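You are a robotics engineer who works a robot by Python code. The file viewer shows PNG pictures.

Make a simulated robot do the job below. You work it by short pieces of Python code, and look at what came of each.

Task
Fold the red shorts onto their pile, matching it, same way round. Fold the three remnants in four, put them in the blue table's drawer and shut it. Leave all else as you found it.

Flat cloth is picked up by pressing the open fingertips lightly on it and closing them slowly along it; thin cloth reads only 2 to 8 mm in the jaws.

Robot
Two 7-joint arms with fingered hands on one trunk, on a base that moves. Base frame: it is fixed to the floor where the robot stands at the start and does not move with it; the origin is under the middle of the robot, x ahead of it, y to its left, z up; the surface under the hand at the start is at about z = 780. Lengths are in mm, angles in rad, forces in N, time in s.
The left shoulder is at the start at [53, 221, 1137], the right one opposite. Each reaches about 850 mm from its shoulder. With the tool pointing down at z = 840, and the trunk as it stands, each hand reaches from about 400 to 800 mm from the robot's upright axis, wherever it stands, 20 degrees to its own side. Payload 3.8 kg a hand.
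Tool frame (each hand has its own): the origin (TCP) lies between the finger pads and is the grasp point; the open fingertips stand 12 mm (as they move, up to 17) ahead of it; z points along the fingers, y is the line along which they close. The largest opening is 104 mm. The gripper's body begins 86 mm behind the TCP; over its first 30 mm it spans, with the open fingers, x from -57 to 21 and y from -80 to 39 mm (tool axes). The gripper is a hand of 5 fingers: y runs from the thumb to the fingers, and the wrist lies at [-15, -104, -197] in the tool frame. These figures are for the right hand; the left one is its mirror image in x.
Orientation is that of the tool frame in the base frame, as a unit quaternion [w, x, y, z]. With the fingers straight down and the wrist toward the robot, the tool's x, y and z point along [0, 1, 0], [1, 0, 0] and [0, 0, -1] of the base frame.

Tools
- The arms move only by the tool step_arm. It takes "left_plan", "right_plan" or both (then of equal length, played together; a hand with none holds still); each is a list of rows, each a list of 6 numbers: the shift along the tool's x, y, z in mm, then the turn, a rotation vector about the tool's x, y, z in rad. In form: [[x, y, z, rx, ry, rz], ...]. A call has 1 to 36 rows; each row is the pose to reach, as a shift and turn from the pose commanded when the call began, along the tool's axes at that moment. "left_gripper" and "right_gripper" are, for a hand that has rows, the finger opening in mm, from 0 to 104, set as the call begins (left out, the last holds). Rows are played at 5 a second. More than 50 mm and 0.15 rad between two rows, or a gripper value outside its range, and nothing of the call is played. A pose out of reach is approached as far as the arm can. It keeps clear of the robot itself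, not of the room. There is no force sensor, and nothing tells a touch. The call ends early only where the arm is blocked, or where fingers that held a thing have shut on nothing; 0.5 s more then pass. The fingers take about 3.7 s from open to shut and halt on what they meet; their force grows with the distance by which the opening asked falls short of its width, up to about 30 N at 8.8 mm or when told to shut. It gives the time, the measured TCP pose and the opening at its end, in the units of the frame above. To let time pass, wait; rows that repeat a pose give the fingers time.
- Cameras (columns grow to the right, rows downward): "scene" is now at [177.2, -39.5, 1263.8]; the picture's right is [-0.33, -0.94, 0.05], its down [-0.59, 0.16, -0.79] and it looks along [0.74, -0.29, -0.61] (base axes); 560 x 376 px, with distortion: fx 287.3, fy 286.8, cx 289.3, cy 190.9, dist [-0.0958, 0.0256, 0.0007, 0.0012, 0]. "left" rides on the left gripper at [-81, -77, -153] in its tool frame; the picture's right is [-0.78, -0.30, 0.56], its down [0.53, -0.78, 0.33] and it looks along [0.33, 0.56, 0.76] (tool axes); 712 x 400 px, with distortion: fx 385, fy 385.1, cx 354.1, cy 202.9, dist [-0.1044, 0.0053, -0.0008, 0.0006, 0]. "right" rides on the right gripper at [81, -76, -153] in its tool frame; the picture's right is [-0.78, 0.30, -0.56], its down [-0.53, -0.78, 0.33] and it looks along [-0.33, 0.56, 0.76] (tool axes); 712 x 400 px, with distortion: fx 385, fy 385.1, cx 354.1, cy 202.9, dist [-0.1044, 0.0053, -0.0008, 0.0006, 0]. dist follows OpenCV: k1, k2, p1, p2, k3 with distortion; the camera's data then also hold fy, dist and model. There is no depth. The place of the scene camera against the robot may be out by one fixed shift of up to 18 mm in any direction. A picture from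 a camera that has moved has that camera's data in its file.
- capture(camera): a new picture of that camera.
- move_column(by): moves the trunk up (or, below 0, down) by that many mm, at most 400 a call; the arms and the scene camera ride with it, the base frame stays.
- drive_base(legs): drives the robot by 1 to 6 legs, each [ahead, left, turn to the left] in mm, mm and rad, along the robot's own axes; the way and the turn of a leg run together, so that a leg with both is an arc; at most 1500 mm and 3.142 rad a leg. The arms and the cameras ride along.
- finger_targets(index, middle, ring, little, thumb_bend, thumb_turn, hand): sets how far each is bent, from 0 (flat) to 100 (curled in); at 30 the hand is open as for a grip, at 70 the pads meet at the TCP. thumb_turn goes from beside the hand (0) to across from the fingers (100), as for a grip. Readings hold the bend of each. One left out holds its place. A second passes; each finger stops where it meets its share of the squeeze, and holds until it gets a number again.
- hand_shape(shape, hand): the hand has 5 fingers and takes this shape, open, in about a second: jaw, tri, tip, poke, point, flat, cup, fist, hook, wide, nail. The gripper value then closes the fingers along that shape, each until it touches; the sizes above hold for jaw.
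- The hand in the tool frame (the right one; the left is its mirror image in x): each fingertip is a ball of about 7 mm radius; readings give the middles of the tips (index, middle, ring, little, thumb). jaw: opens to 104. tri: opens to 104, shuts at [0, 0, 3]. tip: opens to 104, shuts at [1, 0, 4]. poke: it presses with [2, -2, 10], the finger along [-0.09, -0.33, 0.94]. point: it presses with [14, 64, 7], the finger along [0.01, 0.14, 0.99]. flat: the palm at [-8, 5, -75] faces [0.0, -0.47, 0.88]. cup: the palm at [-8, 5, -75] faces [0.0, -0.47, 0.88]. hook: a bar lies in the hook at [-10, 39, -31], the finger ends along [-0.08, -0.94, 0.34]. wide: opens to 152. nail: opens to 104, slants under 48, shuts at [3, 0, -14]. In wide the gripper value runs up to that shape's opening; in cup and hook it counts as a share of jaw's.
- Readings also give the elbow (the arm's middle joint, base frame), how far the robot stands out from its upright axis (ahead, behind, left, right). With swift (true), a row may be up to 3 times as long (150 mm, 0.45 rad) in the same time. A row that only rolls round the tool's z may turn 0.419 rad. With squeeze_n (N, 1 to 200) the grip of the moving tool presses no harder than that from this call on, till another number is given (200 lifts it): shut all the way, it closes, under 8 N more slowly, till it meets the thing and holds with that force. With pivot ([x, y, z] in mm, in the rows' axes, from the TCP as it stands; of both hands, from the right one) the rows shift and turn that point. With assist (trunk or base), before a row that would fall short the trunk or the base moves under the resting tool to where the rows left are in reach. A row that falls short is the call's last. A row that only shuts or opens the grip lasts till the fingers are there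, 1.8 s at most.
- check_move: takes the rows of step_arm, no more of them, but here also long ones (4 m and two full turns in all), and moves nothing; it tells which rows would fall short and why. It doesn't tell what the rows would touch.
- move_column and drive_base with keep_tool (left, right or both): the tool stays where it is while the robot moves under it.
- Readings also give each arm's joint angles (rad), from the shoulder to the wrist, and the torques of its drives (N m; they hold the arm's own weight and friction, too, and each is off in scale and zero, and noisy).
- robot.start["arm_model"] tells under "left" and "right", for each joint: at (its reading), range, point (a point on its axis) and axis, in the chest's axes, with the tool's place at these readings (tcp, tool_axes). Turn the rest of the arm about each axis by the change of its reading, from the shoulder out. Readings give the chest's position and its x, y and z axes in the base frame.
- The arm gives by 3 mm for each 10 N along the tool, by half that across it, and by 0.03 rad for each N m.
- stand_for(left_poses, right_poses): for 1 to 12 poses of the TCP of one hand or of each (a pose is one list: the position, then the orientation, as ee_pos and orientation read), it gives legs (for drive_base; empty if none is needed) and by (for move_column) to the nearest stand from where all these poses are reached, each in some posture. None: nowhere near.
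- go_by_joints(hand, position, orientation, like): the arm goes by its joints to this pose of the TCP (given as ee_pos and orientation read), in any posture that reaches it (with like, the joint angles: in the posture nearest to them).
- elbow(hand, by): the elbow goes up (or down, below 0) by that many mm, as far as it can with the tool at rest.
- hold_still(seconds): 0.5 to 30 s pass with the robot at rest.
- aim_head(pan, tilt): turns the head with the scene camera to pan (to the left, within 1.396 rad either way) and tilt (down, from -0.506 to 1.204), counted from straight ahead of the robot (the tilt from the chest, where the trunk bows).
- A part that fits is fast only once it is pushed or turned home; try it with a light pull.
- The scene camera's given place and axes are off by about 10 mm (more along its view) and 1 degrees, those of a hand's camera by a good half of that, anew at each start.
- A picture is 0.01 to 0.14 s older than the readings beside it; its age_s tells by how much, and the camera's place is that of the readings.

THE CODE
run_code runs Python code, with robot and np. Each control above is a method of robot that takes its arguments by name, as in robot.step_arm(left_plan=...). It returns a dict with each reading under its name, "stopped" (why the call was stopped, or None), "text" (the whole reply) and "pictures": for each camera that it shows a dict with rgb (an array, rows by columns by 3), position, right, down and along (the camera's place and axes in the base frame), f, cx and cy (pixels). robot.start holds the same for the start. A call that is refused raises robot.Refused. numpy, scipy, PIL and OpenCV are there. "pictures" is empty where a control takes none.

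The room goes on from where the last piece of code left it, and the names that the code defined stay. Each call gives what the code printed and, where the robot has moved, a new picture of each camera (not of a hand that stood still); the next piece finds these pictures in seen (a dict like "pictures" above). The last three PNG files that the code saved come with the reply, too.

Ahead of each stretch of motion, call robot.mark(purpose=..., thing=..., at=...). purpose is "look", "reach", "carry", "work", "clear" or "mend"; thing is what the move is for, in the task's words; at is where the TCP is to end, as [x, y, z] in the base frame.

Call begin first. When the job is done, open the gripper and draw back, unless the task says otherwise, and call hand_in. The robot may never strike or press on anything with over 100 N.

Request:
begin()

```text
The code runs in /workdir/runs/start0.
time: 0.0
left_ee_pos: [590.2, 174.3, 983.2]
left_orientation: [0.0, 0.708, 0.706, -0.001]
left_finger_gap: 103.7
left_shape: jaw
left_bend: [30.0, 30.0, 30.0, 30.0, 30.0, 97.0]
left_fingertips: [[-6.1, 57.7, 3.2], [10.8, 58.6, 4.1], [28.4, 59.5, -0.9], [43.3, 57.1, -19.1], [-0.3, -58.1, 1.9]]
left_joint angles: [0.934, 0.312, -0.325, 1.787, 0.353, -1.805, 0.38]
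left_joint torques: [14.81, 0.19, 4.38, 4.64, -0.44, 0.62, 0.04]
left_elbow: [270.9, 302.3, 958.0]
right_ee_pos: [540.0, -281.8, 999.5]
right_orientation: [-0.001, 0.708, 0.707, -0.001]
right_finger_gap: 103.7
right_shape: jaw
right_bend: [30.0, 30.0, 30.0, 30.0, 30.0, 97.0]
right_fingertips: [[5.5, 57.4, 3.8], [-10.6, 58.9, 4.4], [-28.3, 58.9, 0.2], [-42.6, 56.7, -18.6], [0.3, -58.6, 2.5]]
right_joint angles: [0.869, 0.841, -0.305, 1.965, 0.827, -1.686, 0.496]
right_joint torques: [12.51, 6.2, 5.78, 3.1, -0.46, 0.72, 0.02]
right_elbow: [207.1, -432.9, 1004.2]
trunk travel left (down, up): [-216.0, 240.0]
robot x, y, heading: [-3.0, 0.0, 0.004]
stands out: [670.0, 320.0, 370.0, 510.0]
chest position: [14.4, -0.1, 1143.1]
chest axes: [[0.9884, 0.0, -0.1517], [0.0, 1.0, 0.0], [0.1517, 0.0, 0.9884]]
head pan, tilt: [-0.337, 0.515]
at 0 s; pictures: scene, right, left
```

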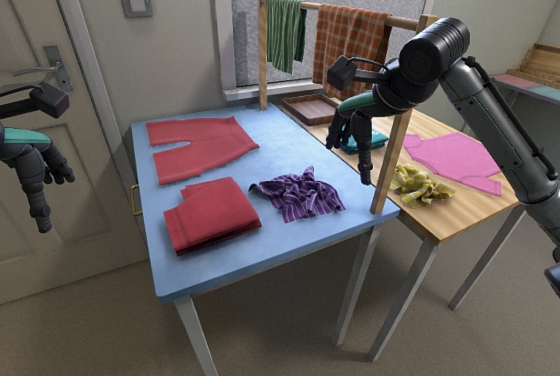

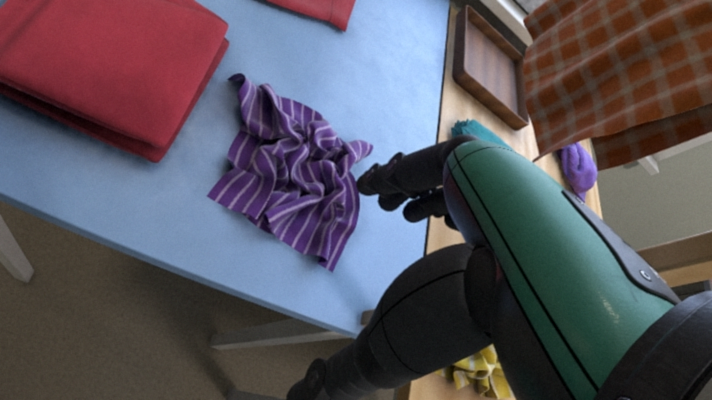

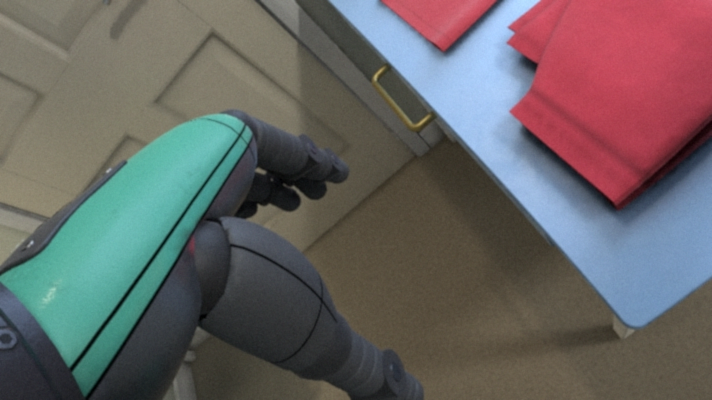

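```python
import cv2, json
from PIL import Image
print(robot.start.keys())
for k,v in robot.start['pictures'].items():
    print(k,{a:(b if a!='rgb' else b.shape) for a,b in v.items()})
def save(p,name,s=2,box=None):
    im=p['rgb'] if isinstance(p,dict) else p
    if box: im=im[box[1]:box[3],box[0]:box[2]]
    Image.fromarray(cv2.resize(np.ascontiguousarray(im),None,fx=s,fy=s,interpolation=cv2.INTER_CUBIC)).save(name)
save(robot.start['pictures']['scene'],'s0.png',3)
print(robot.start['arm_model'])
print([m for m in dir(robot) if not m.startswith('_')])
```

```text
dict_keys(['stopped', 'text', 'time', 'left_ee_pos', 'left_orientation', 'left_finger_gap', 'left_shape', 'left_bend', 'left_fingertips', 'left_joint angles', 'left_joint torques', 'left_elbow', 'right_ee_pos', 'right_orientation', 'right_finger_gap', 'right_shape', 'right_bend', 'right_fingertips', 'right_joint angles', 'right_joint torques', 'right_elbow', 'trunk travel left (down, up)', 'robot x, y, heading', 'stands out', 'chest position', 'chest axes', 'head pan, tilt', 'pictures', 'arm_model'])
scene {'position': array([ 177.2,  -39.5, 1263.8]), 'right': array([-0.3269, -0.9437,  0.0501]), 'down': array([-0.5916,  0.163 , -0.7896]), 'along': array([ 0.737 , -0.2878, -0.6116]), 'f': 287.3, 'cx': 289.3, 'cy': 190.9, 'fy': 286.8, 'dist': array([-0.0958,  0.0256,  0.0007,  0.0012,  0.    ]), 'model': 'radial', 'age_s': 0.048, 'rgb': (376, 560, 3)}
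right {'position': array([ 464.6, -200.7, 1152.4]), 'right': array([ 0.2952, -0.7771,  0.5558]), 'down': array([-0.7793, -0.5323, -0.3305]), 'along': array([ 0.5527, -0.3356, -0.7628]), 'f': 385.0, 'cx': 354.1, 'cy': 202.9, 'fy': 385.1, 'dist': array([-0.1044,  0.0053, -0.0008,  0.0006,  0.    ]), 'model': 'radial', 'age_s': 0.045, 'rgb': (400, 712, 3)}
left {'position': array([ 513.8,   94.3, 1136.3]), 'right': array([-0.2998, -0.7759, -0.5551]), 'down': array([-0.7746,  0.5376, -0.3332]), 'along': array([ 0.5569,  0.33  , -0.7622]), 'f': 385.0, 'cx': 354.1, 'cy': 202.9, 'fy': 385.1, 'dist': array([-0.1044,  0.0053, -0.0008,  0.0006,  0.    ]), 'model': 'radial', 'age_s': 0.033, 'rgb': (400, 712, 3)}
{'left': {'at': [0.93305, 0.31276, -0.32393, 1.78634, 0.35308, -1.80467, 0.38066], 'range': [[-1.15192, 2.96706], [-0.40143, 2.56563], [-2.56563, 2.56563], [0.03491, 2.51327], [-2.86234, 2.86234], [-2.00713, 2.00713], [-3.00197, 3.00197]], 'point': [[39.6, 152.1, 0.2], [39.6, 221.1, 0.2], [106.6, 248.1, -49.4], [281.9, 302.0, -144.4], [356.8, 271.1, -71.4], [460.4, 190.4, 108.9], [499.8, 190.2, 70.4]], 'axis': [[0.0, -1.0, 0.0], [0.5952, 0.0, 0.8036], [-0.7646, -0.3077, 0.5663], [0.045, -0.902, -0.4294], [-0.4645, 0.3616, -0.8084], [-0.2636, -0.9279, -0.2636], [-0.7148, 0.0044, 0.6993]], 'slides': [False, False, False, False, False, False, False], 'tcp': [593.2, 174.5, -70.5], 'tool_axes': [[0.0041, 1.0, -0.0021], [0.9887, -0.0038, 0.15], [0.15, -0.0027, -0.9887]]}, 'right': {'at': [0.86952, 0.84142, -0.30561, 1.96454, 0.82659, -1.68686, 0.4955], 'range': [[-1.15192, 2.96706], [-0.40143, 2.56563], [-2.56563, 2.56563], [0.03491, 2.51327], [-2.86234, 2.86234], [-2.00713, 2.00713], [-3.00197, 3.00197]], 'point': [[39.6, -152.0, 0.2], [39.6, -221.1, 0.2], [84.3, -286.4, -37.4],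 [211.6, -432.9, -108.0], [290.2, -401.5, -39.2], [408.6, -296.4, 117.9], [447.8, -296.5, 79.3]], 'axis': [[0.0, -1.0, 0.0], [-0.6449, 0.0, -0.7642], [0.5092, -0.7457, -0.4297], [-0.3494, -0.6355, 0.6886], [0.5309, 0.4713, 0.7043], [0.3313, -0.8804, 0.3393], [0.7133, -0.0017, -0.7009]], 'slides': [False, False, False, False, False, False, False], 'tcp': [541.1, -281.7, -61.7], 'tool_axes': [[0.0023, 1.0, -0.0002], [0.989, -0.0022, 0.1478], [0.1478, -0.0005, -0.989]]}}
['Refused', 'start']
at 0 s; pictures: s0.png
```

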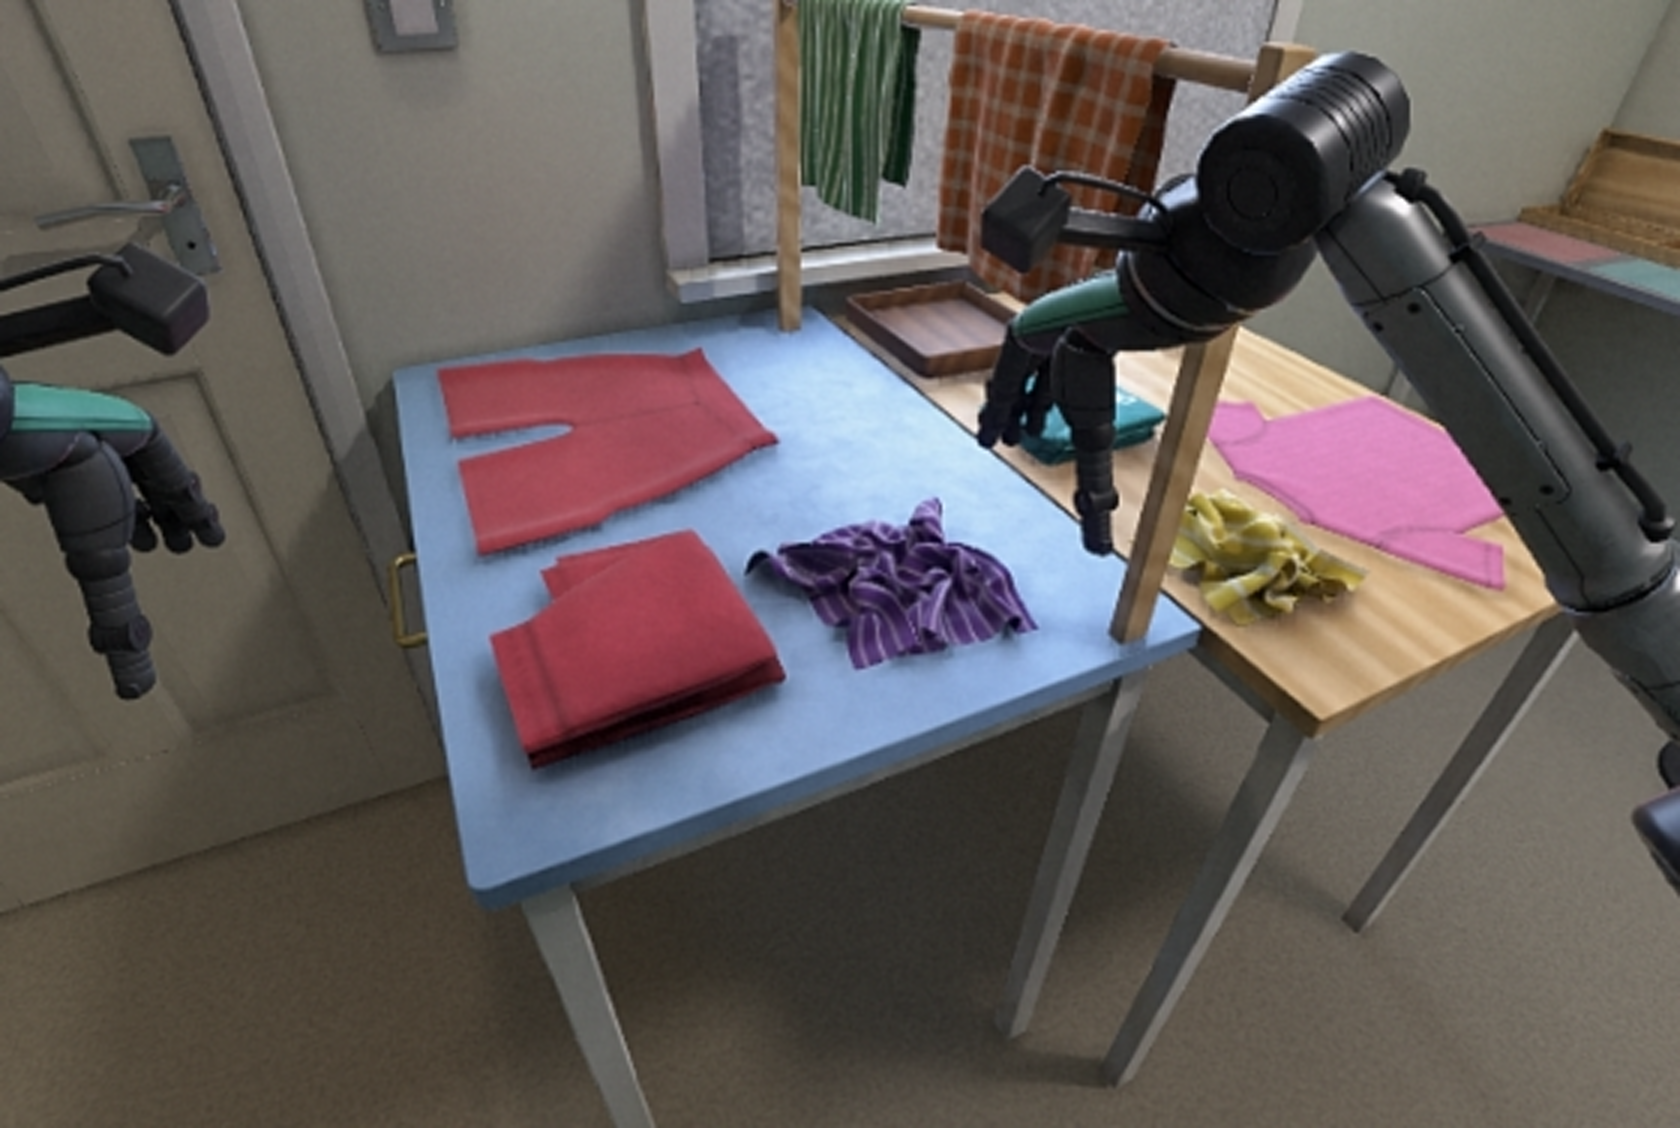

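```python
from scipy.spatial.transform import Rotation as Rot
def Kd(p):
    return np.array([[p['f'],0,p['cx']],[0,p['fy'],p['cy']],[0,0,1.]]), np.array(p['dist'],float)
def Rc(p): return np.stack([p['right'],p['down'],p['along']],1)
def ray(p,uv):
    K,d=Kd(p); uv=np.array(uv,float).reshape(-1,1,2)
    n=cv2.undistortPointsIter(uv,K,d,None,None,(cv2.TERM_CRITERIA_COUNT|cv2.TERM_CRITERIA_EPS,50,1e-9)).reshape(-1,2)
    r=np.c_[n,np.ones(len(n))]@Rc(p).T
    return r/np.linalg.norm(r,axis=1,keepdims=True)
def onz(p,uv,z=780):
    r=ray(p,uv); t=(z-p['position'][2])/r[:,2]
    return p['position']+r*t[:,None]
def proj(p,P):
    P=np.array(P,float).reshape(-1,3); K,d=Kd(p)
    c=(P-p['position'])@Rc(p)
    x=c[:,0]/c[:,2]; y=c[:,1]/c[:,2]; r2=x*x+y*y
    k=1+d[0]*r2+d[1]*r2*r2
    xd=x*k+2*d[2]*x*y+d[3]*(r2+2*x*x); yd=y*k+d[2]*(r2+2*y*y)+2*d[3]*x*y
    uv=np.c_[K[0,0]*xd+K[0,2],K[1,1]*yd+K[1,2]]
    uv[(c[:,2]<=1)|(r2>2.6)]=-1000
    return uv
def tri(obs):
    A=np.zeros((3,3));b=np.zeros(3);L=[]
    for p,uv in obs:
        r=ray(p,uv)[0];M=np.eye(3)-np.outer(r,r);A+=M;b+=M@p['position'];L.append((M,p['position']))
    X=np.linalg.solve(A,b)
    return X,[round(float(np.linalg.norm(M@(X-o))),1) for M,o in L]
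np.set_printoptions(precision=1,suppress=True,linewidth=160)
S0=robot.start['pictures']
robot.mark(purpose="look",thing="the remnants and the room",at=[540,-282,1000])
V={}
for nm,(pan,tilt) in dict(a=(-1.15,0.35),b=(1.1,0.45)).items():
    r=robot.aim_head(pan=pan,tilt=tilt)
    c=robot.capture(camera='scene')
    V[nm]=c['pictures']['scene']; save(V[nm],f'v_{nm}.png',3)
print(c['text'])
```

```text
taken
at 4 s; pictures: scene, v_a.png, v_b.png
```

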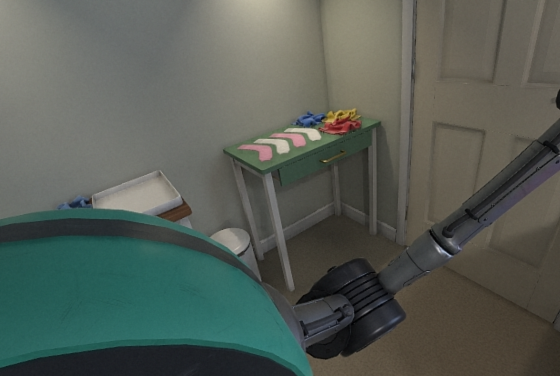

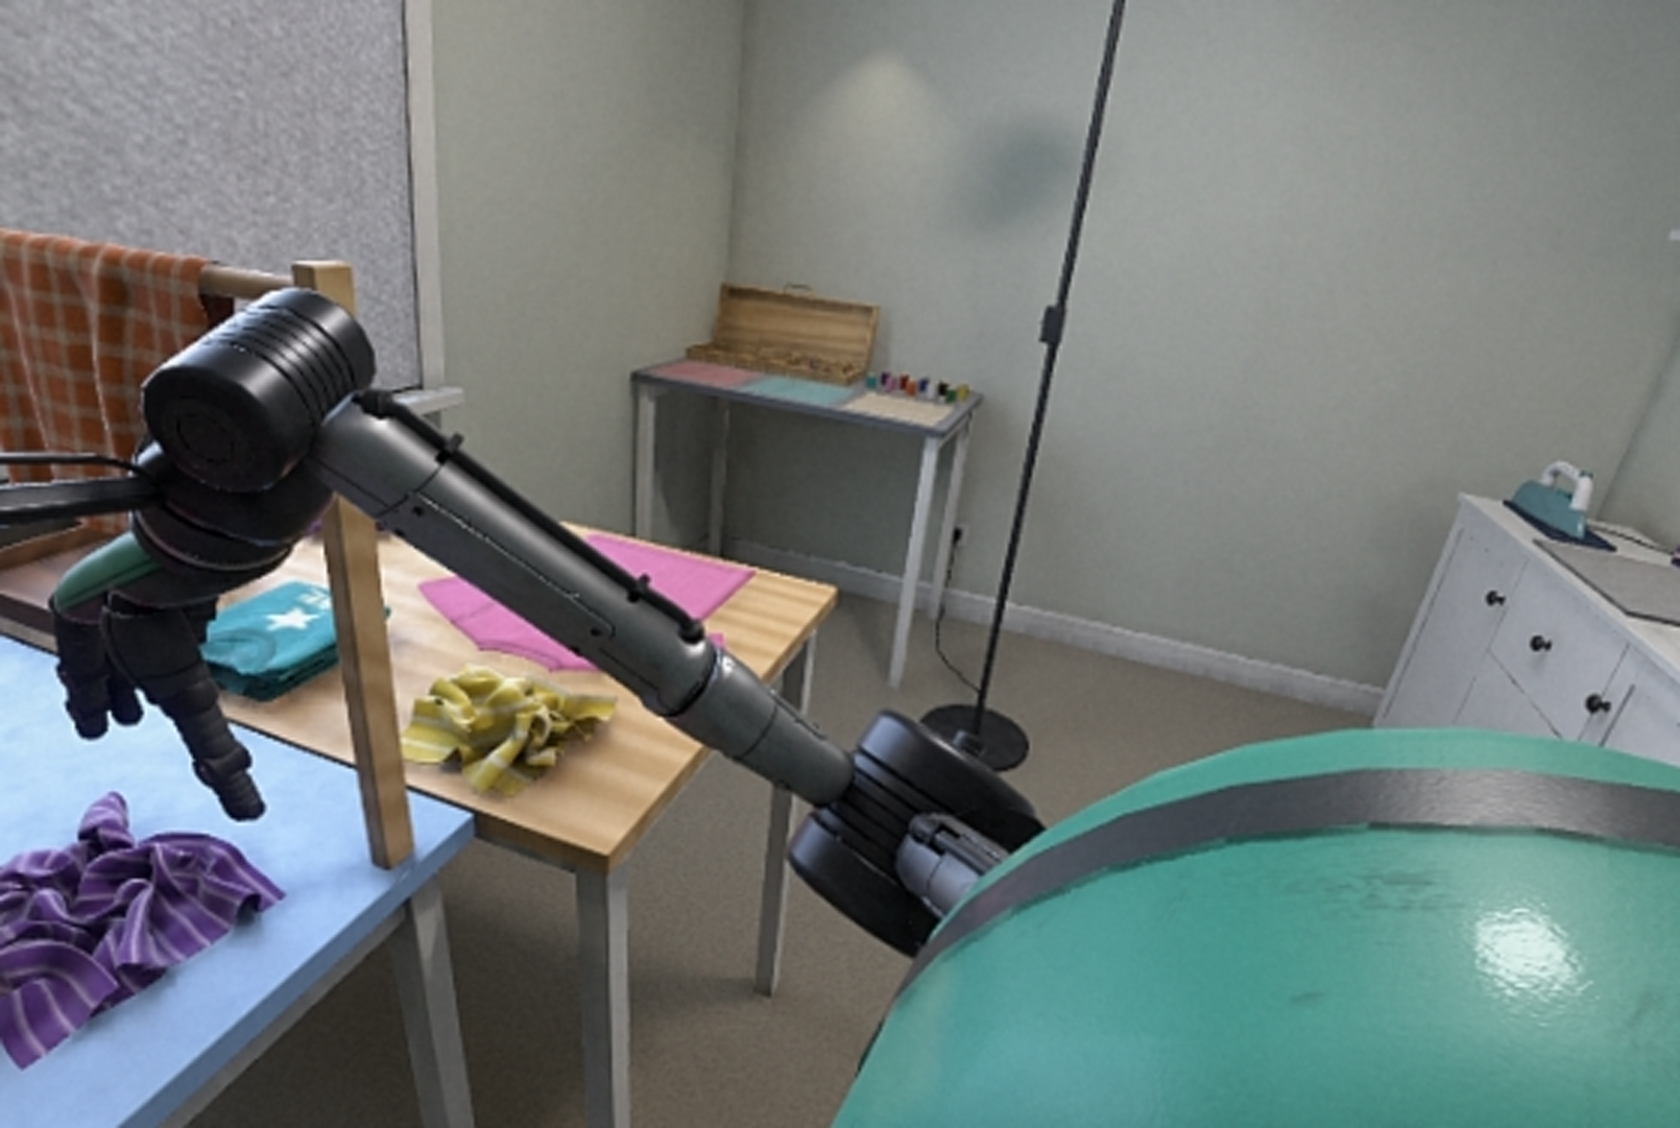

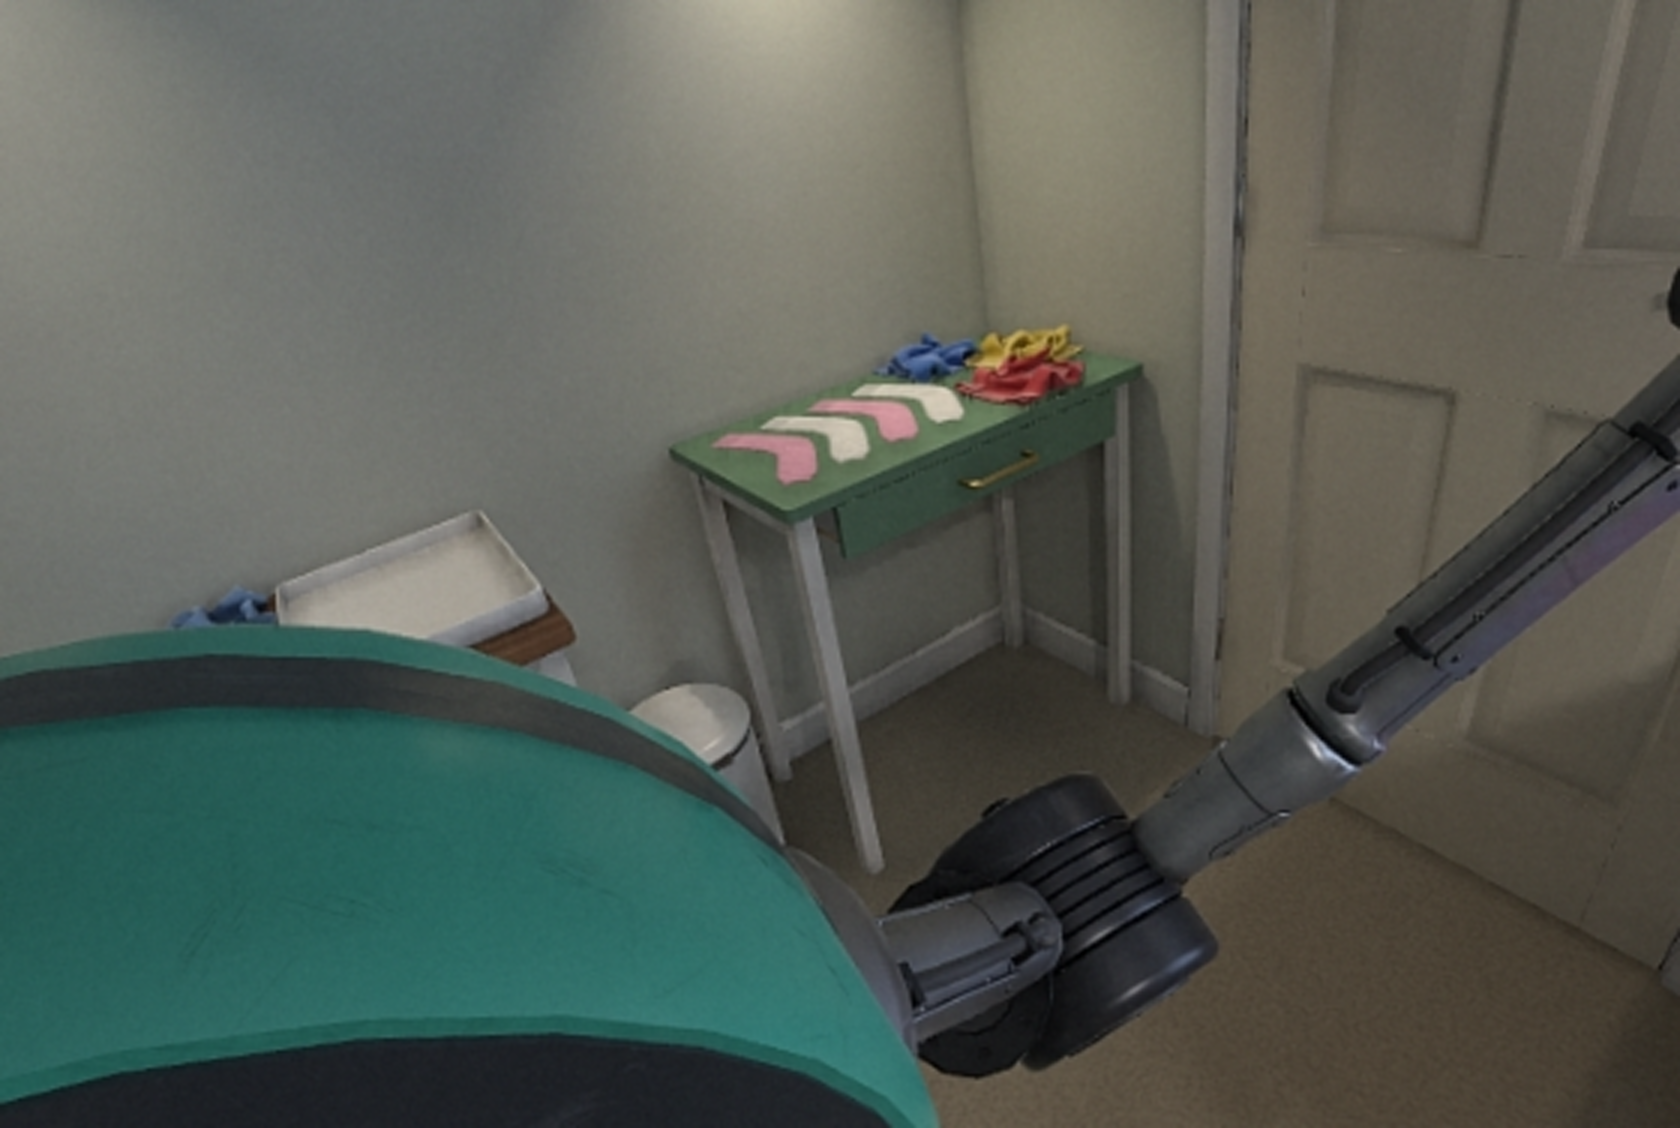

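```python
p=S0['scene']
def o3(p,pts,z=780,s=3): 
    return onz(p,(np.array(pts,float)+0.5)/s-0.5,z)
print('blue table',o3(p,[(478,890),(1198,628),(395,370),(812,308)]))
print('shorts',o3(p,[(440,370),(452,437),(570,428),(459,461),(479,554),(778,440),(701,350)],783))
print('pile',o3(p,[(492,637),(528,752),(777,655),(694,530),(556,558)],805))
print('wood',o3(p,[(1320,722),(1560,602)]))
print('handle',o3(p,[(393,560),(402,645)],720))
print('grey table',o3(V['a'],[(634,374),(935,436),(982,396)]))
print('grey cloths',o3(V['a'],[(645,374),(727,387),(762,372),(740,388),(820,406),(862,388),(843,406),(935,424),(957,406)]))
print('green table',o3(V['b'],[(670,450),(792,512),(1143,364)]))
print('green things',o3(V['b'],[(925,365),(1020,350),(1020,385)],795))
print('floor a',o3(V['a'],[(975,735),(893,685),(1380,715),(1375,725),(838,590)],0))
print('floor b',o3(V['b'],[(875,870),(1120,700),(1215,735),(1670,970),(783,778)],0))
print('floor0',o3(p,[(0,910),(440,778),(1015,1035),(1115,1083),(1355,930)],0))
save(V['a'],'z1.png',8,(200,85,340,160))
save(V['b'],'z2.png',8,(220,95,390,190))
save(S0['right'],'z3.png',2)
```

```text
blue table [[ 521.8   72.6  780. ]
 [ 608.4 -523.1  780. ]
 [1335.8  188.4  780. ]
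 [1415.6 -401.3  780. ]]
shorts [[1312.4  130.2  783. ]
 [1120.7  106.8  783. ]
 [1106.8  -23.3  783. ]
 [1062.7   97.1  783. ]
 [ 881.    73.2  783. ]
 [1018.5 -247.2  783. ]
 [1289.  -207.6  783. ]]
pile [[ 732.3   56.8  805. ]
 [ 604.6   33.8  805. ]
 [ 652.1 -153.3  805. ]
 [ 835.1 -121.3  805. ]
 [ 824.6    2.7  805. ]]
wood [[ 482.3 -551.1  780. ]
 [ 534.3 -916.5  780. ]]
handle [[986.4 174.7 720. ]
 [845.9 155.2 720. ]]
grey table [[ 1583.  -1972.6   780. ]
 [  756.8 -2083.8   780. ]
 [  826.6 -2695.2   780. ]]
grey cloths [[ 1566.7 -1998.6   780. ]
 [ 1347.5 -2066.    780. ]
 [ 1396.5 -2328.4   780. ]
 [ 1320.3 -2087.6   780. ]
 [ 1084.3 -2100.8   780. ]
 [ 1110.8 -2419.    780. ]
 [ 1045.2 -2157.6   780. ]
 [  800.7 -2202.3   780. ]
 [  832.9 -2472.9   780. ]]
green table [[ 395.2 1550.7  780. ]
 [ 463.5 1153.8  780. ]
 [1220.4 1278.2  780. ]]
green things [[ 923.4 1562.1  795. ]
 [1100.6 1492.6  795. ]
 [ 972.  1316.7  795. ]]
floor a [[  499.7 -2091.4     0. ]
 [  787.9 -2193.3     0. ]
 [ -632.5 -3017.3     0. ]
 [ -608.4 -2929.7     0. ]
 [ 1204.4 -2669.9     0. ]]
floor b [[ 494.2 1184.3    0. ]
 [1190.2 1298.5    0. ]
 [1268.  1087.7    0. ]
 [1406.7  293.6    0. ]
 [ 444.1 1525.8    0. ]]
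floor0 [[ 1242.1   998.5     0. ]
 [ 1334.3   319.9     0. ]
 [  608.1  -480.3     0. ]
 [  500.2  -584.9     0. ]
 [  573.4 -1096.8     0. ]]
at 4 s; pictures: z1.png, z2.png, z3.png
```

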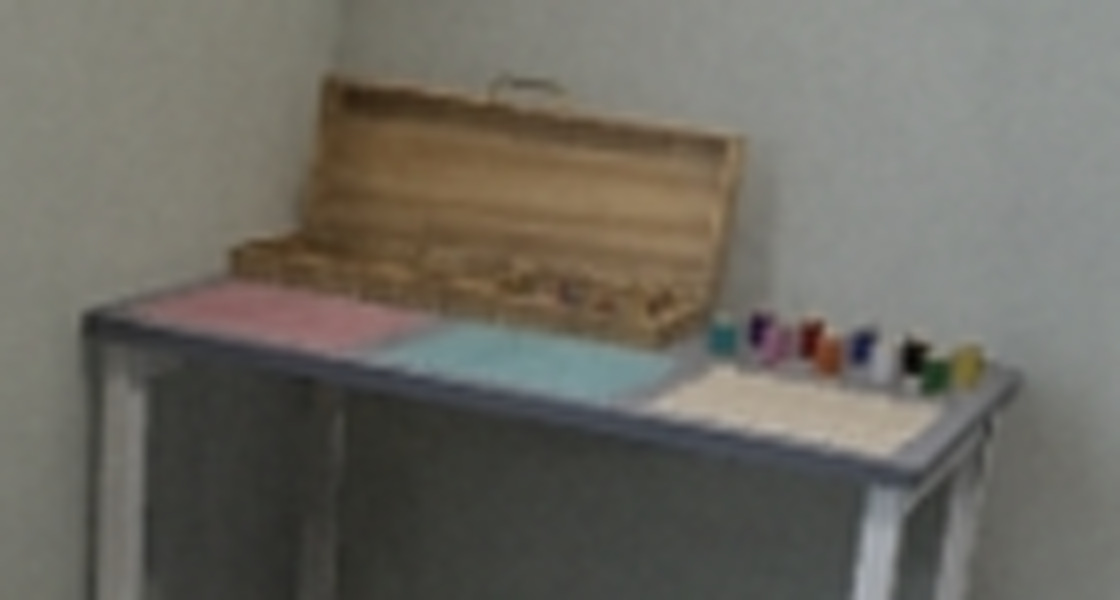

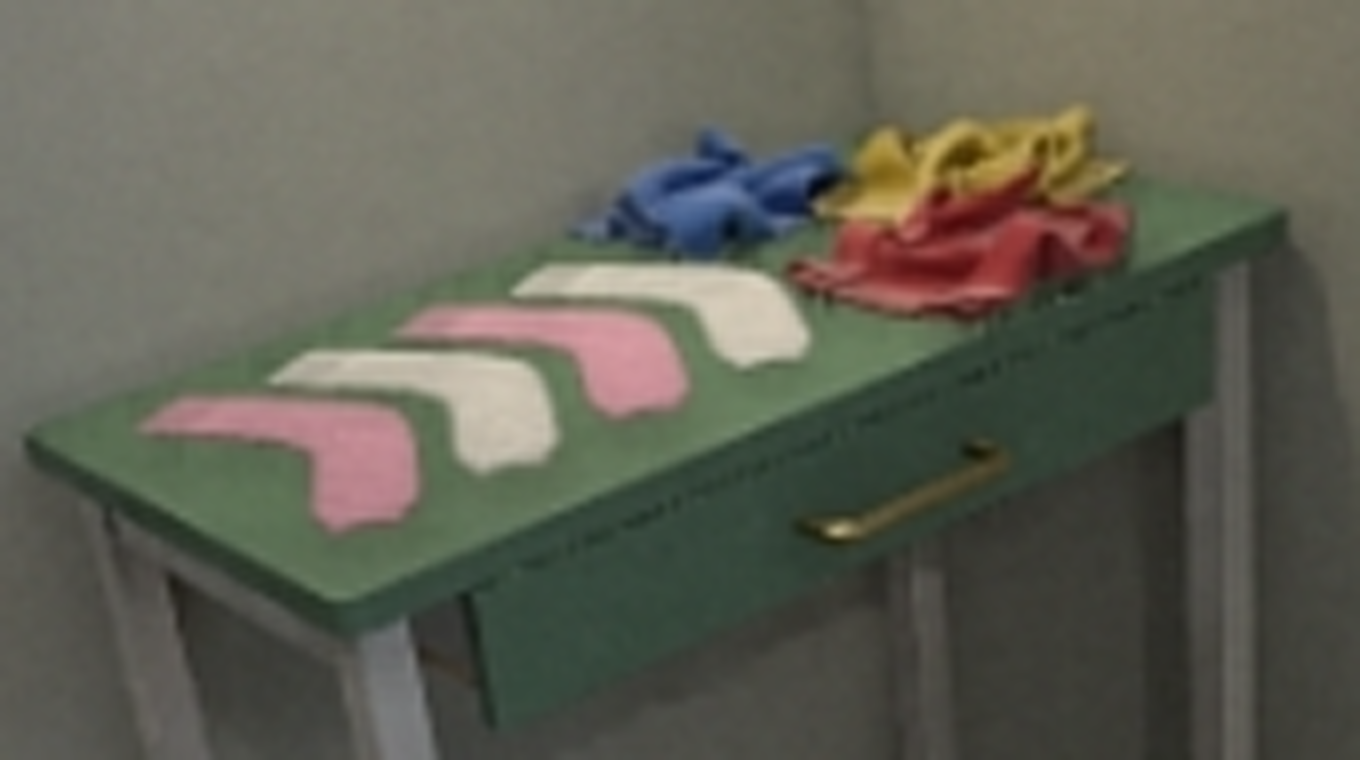

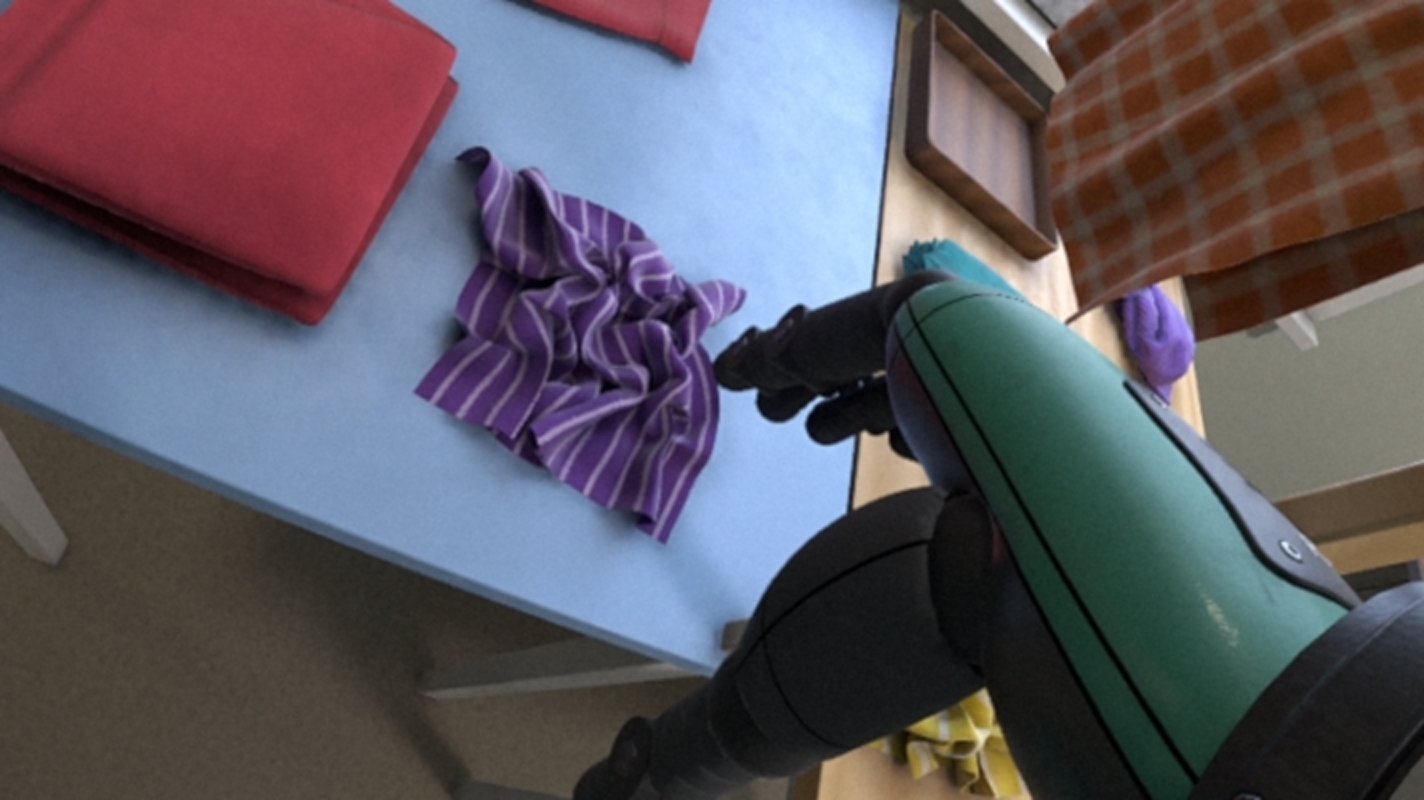

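```python
AM=robot.start['arm_model']
def rotm(a,t):
    a=np.array(a,float);a/=np.linalg.norm(a);K=np.array([[0,-a[2],a[1]],[a[2],0,-a[0]],[-a[1],a[0],0]])
    return np.eye(3)+np.sin(t)*K+(1-np.cos(t))*K@K
def fk(h,q):
    m=AM[h];R=np.eye(3);t=np.zeros(3);P=[];A=[]
    for i in range(7):
        p=np.array(m['point'][i]);a=np.array(m['axis'][i])
        P.append(R@p+t);A.append(R@a)
        Ri=rotm(a,q[i]-m['at'][i]); t=t+R@(p-Ri@p); R=R@Ri
    return R@np.array(m['tcp'])+t, R@np.array(m['tool_axes']).T, np.array(P), np.array(A)
def q2R(q): return Rot.from_quat([q[1],q[2],q[3],q[0]]).as_matrix()
def R2q(R):
    x=Rot.from_matrix(R).as_quat(); return [float(x[3]),float(x[0]),float(x[1]),float(x[2])]
st=robot.start
Cp=np.array(st['chest position']);CR=np.array(st['chest axes']).T
for h in('left','right'):
    p,R,P,A=fk(h,st[h+'_joint angles']);print(Cp+CR@p,st[h+'_ee_pos'],np.round(CR@R,2),(Cp+P@CR.T))
TH=0.141
RU=rotm([0,0,1],TH)
def W(u,v=None,z=None):
    a=np.array(u,float) if v is None else np.array([u,v,z],float)
    return a@RU.T
def U(P): return np.array(P,float)@RU
def top(p,u0,u1,v0,v1,z=780,s=1.5,grid=50,name=None):
    # view as from the blue table's front: u grows to the left, v grows downward
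    us=np.arange(u1,u0,-1/s);vs=np.arange(v0,v1,1/s)
    G=np.stack([*np.meshgrid(us,vs),np.full((len(vs),len(us)),z)],-1).reshape(-1,3)
    uv=proj(p,W(G)).reshape(len(vs),len(us),2).astype(np.float32)
    im=cv2.remap(np.ascontiguousarray(p['rgb']),uv[...,0],uv[...,1],cv2.INTER_CUBIC)
    if grid:
        ov=im.copy()
        for u in np.arange(np.ceil(u0/grid)*grid,u1,grid):
            x=int((u1-u)*s);cv2.line(ov,(x,0),(x,im.shape[0]),(255,255,255),1)
        for v in np.arange(np.ceil(v0/grid)*grid,v1,grid):
            y=int((v-v0)*s);cv2.line(ov,(0,y),(im.shape[1],y),(255,255,255),1)
        im=cv2.addWeighted(im,0.78,ov,0.22,0)
        for u in np.arange(np.ceil(u0/grid)*grid,u1,grid):
            cv2.putText(im,str(int(u)),(int((u1-u)*s)+2,12),0,0.42,(255,255,0),1,cv2.LINE_AA)
        for v in np.arange(np.ceil(v0/grid)*grid,v1,grid):
            cv2.putText(im,str(int(v)),(2,int((v-v0)*s)-2),0,0.42,(255,255,0),1,cv2.LINE_AA)
    if name: Image.fromarray(im).save(name)
    return im
top(S0['scene'],480,1420,-640,80,name='t0.png')
top(S0['left'],480,1100,-400,80,z=800,s=2,name='t1.png')
top(S0['right'],480,1100,-640,0,z=800,s=2,name='t2.png')
```

```text
[589.9 173.7 983.9] [590.2, 174.3, 983.2] [[ 0.  1. -0.]
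 [ 1. -0. -0.]
 [-0. -0. -1.]] [[  53.6  152.  1137.3]
 [  53.6  221.  1137.3]
 [ 112.3  247.9 1078.1]
 [ 271.3  301.7  957.8]
 [ 356.3  270.6 1018.6]
 [ 485.7  189.7 1181.3]
 [ 518.9  189.5 1137.3]]
[ 539.9 -281.4 1000.1] [540.0, -281.8, 999.5] [[ 0.  1. -0.]
 [ 1. -0.  0.]
 [ 0. -0. -1.]] [[  53.6 -152.1 1137.3]
 [  53.6 -221.2 1137.3]
 [  92.  -286.5 1093.3]
 [ 207.1 -432.9 1004.1]
 [ 295.2 -401.5 1060.2]
 [ 436.  -296.4 1197.6]
 [ 469.  -296.5 1153.6]]
at 4 s; pictures: t0.png, t1.png, t2.png
```

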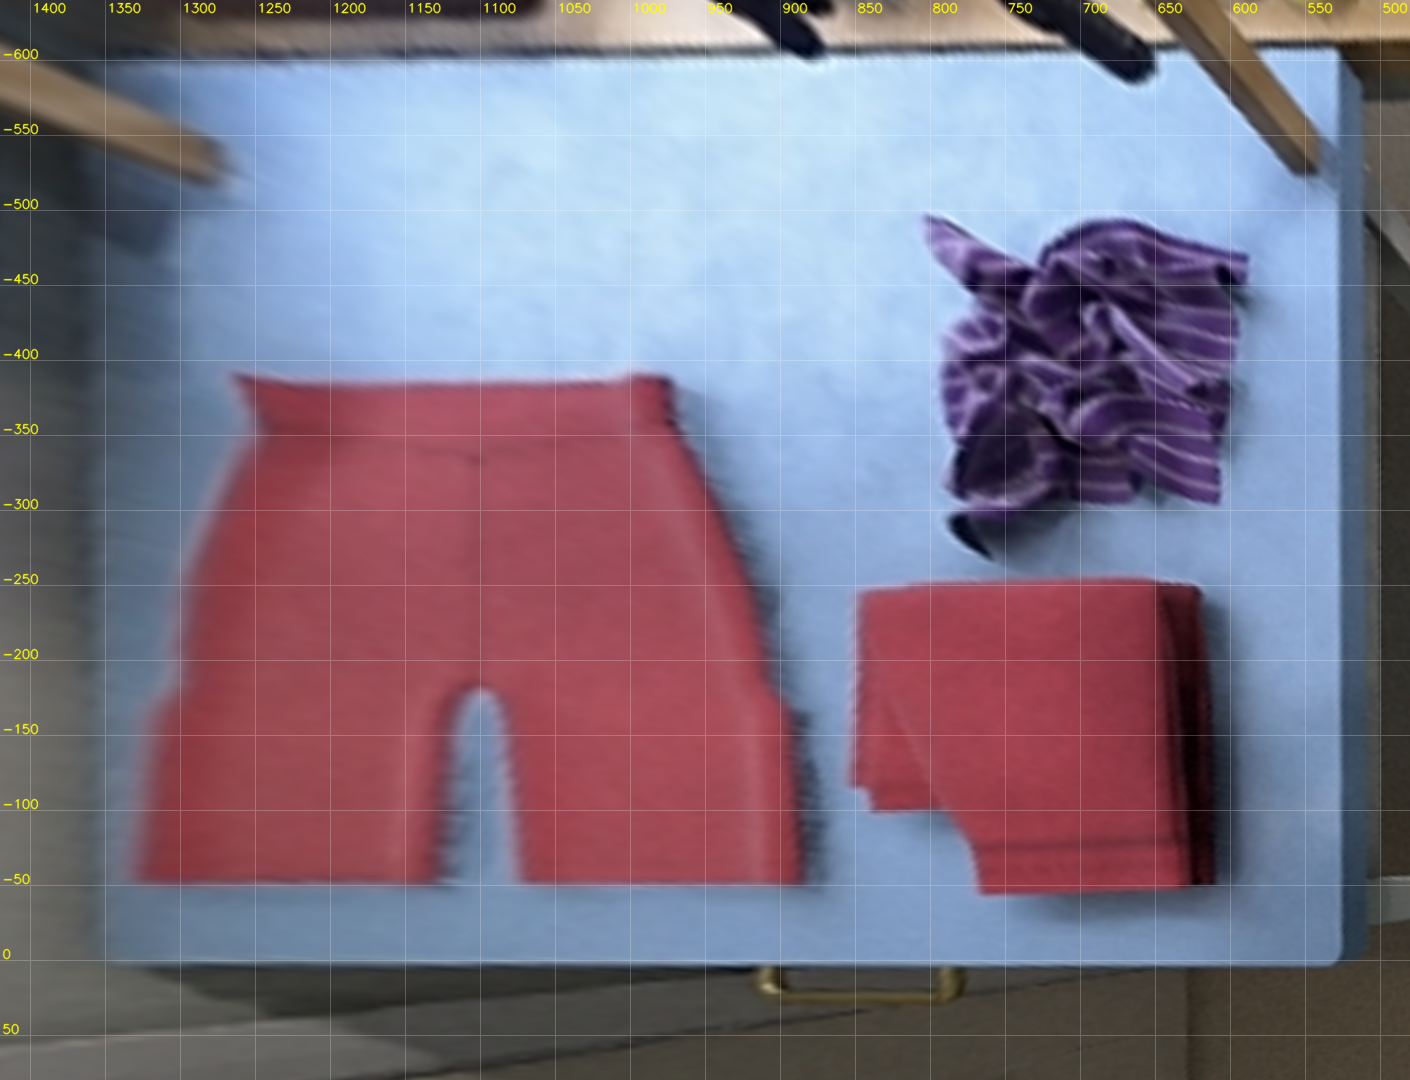

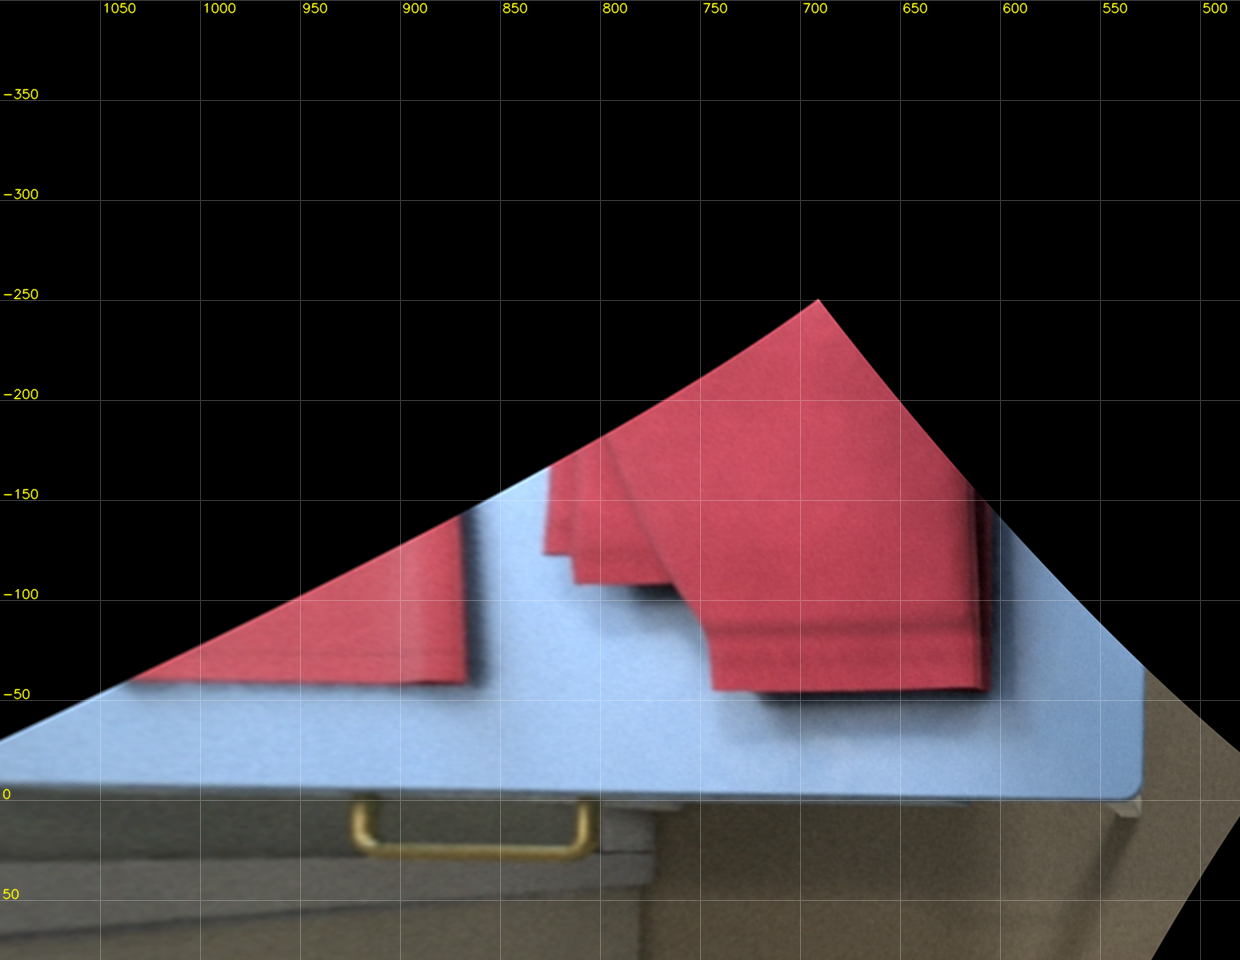

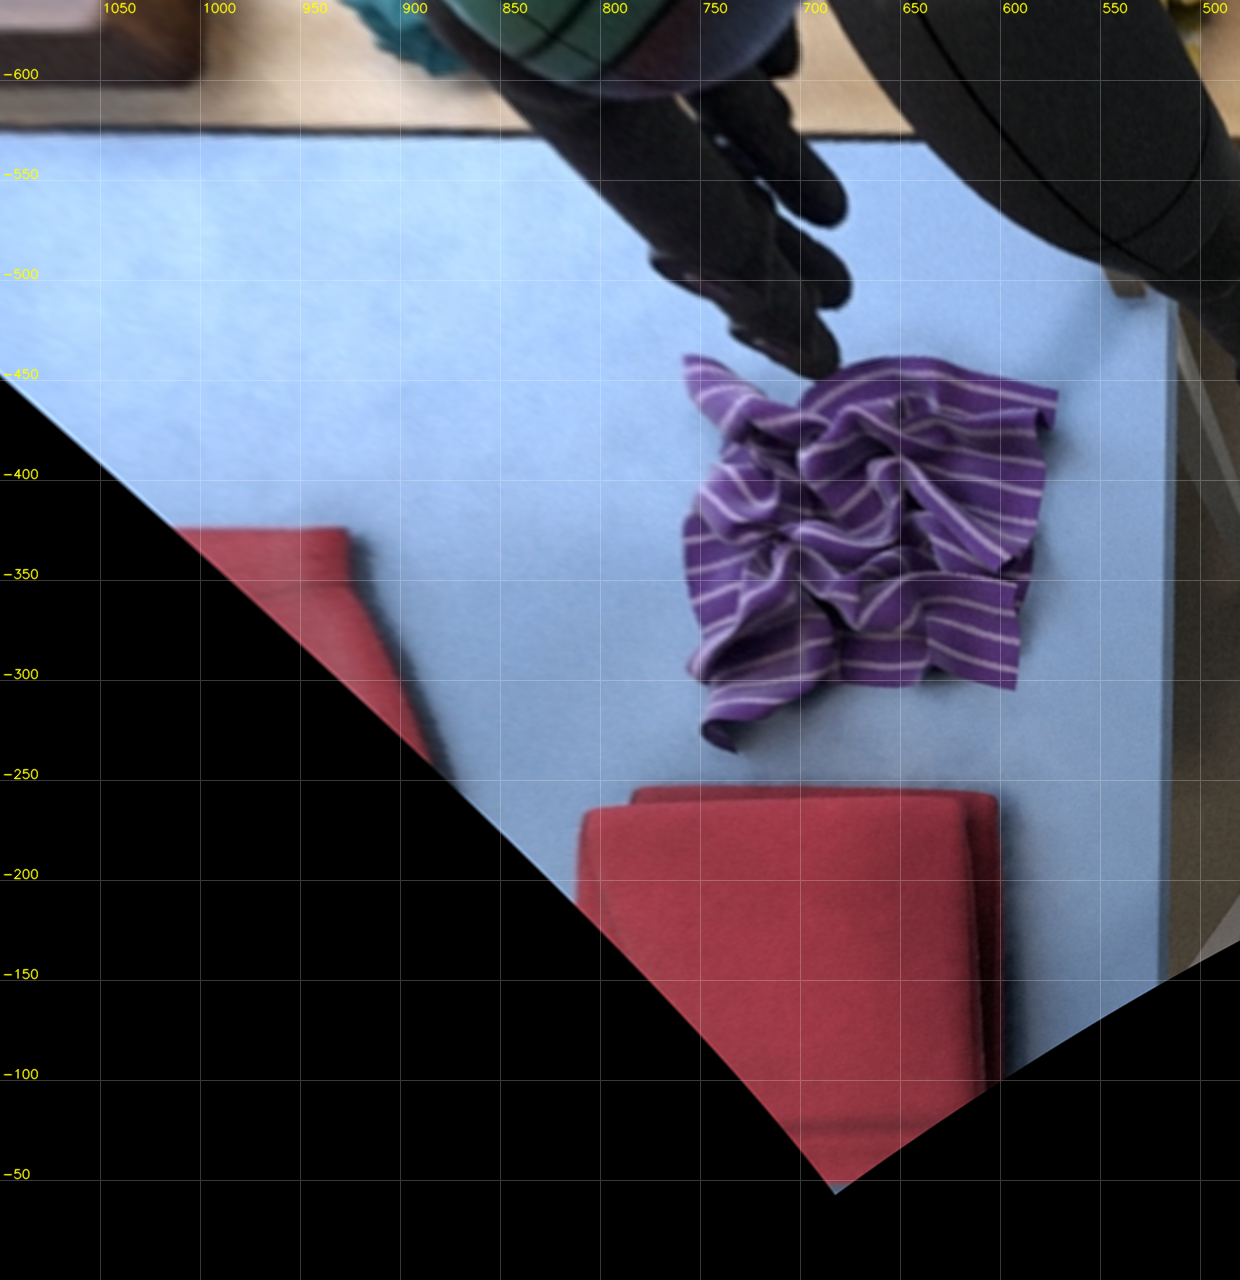

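```python
robot.mark(purpose="look",thing="the floor on the way to the blue table's front",at=[590,174,983])
r=robot.aim_head(pan=0.3,tilt=1.15)
c=robot.capture(camera='scene'); V['c']=c['pictures']['scene']; save(V['c'],'v_c.png',3)
print(r['text'])
print({k:v for k,v in V['c'].items() if k!='rgb'})
```

```text
time: 5.6
left_ee_pos: [590.2, 174.4, 983.2]
left_orientation: [0.0, 0.708, 0.706, -0.001]
left_finger_gap: 103.7
left_shape: jaw
left_bend: [30.0, 30.0, 30.0, 30.0, 30.0, 97.0]
left_fingertips: [[-6.1, 57.7, 3.2], [10.8, 58.6, 4.1], [28.4, 59.5, -0.9], [43.3, 57.1, -19.1], [-0.3, -58.1, 1.9]]
left_joint angles: [0.934, 0.312, -0.325, 1.787, 0.353, -1.805, 0.38]
left_joint torques: [14.93, 0.11, 4.26, 4.5, -0.42, 0.64, 0.05]
left_elbow: [270.9, 302.3, 958.0]
right_ee_pos: [540.0, -281.8, 999.5]
right_orientation: [-0.001, 0.708, 0.707, -0.001]
right_finger_gap: 103.7
right_shape: jaw
right_bend: [30.0, 30.0, 30.0, 30.0, 30.0, 97.0]
right_fingertips: [[5.5, 57.4, 3.8], [-10.6, 58.9, 4.4], [-28.3, 58.9, 0.2], [-42.6, 56.7, -18.6], [0.3, -58.6, 2.5]]
right_joint angles: [0.869, 0.841, -0.305, 1.965, 0.827, -1.686, 0.496]
right_joint torques: [12.25, 6.15, 5.93, 3.08, -0.44, 0.7, 0.0]
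right_elbow: [207.1, -432.9, 1004.2]
trunk travel left (down, up): [-216.0, 240.0]
robot x, y, heading: [-3.0, 0.0, 0.004]
stands out: [670.0, 320.0, 370.0, 510.0]
chest position: [14.4, -0.1, 1143.1]
chest axes: [[0.9884, 0.0, -0.1517], [0.0, 1.0, 0.0], [0.1517, 0.0, 0.9884]]
head pan, tilt: [0.3, 1.148]
{'position': array([ 125.3,   21.7, 1207.9]), 'right': array([ 0.3, -1. , -0. ]), 'down': array([-0.9, -0.3, -0.3]), 'along': array([ 0.2,  0.1, -1. ]), 'f': 287.3, 'cx': 289.3, 'cy': 190.9, 'fy': 286.8, 'dist': array([-0.1,  0. ,  0. ,  0. ,  0. ]), 'model': 'radial', 'age_s': 0.035}
at 6 s; pictures: scene, v_c.png
```

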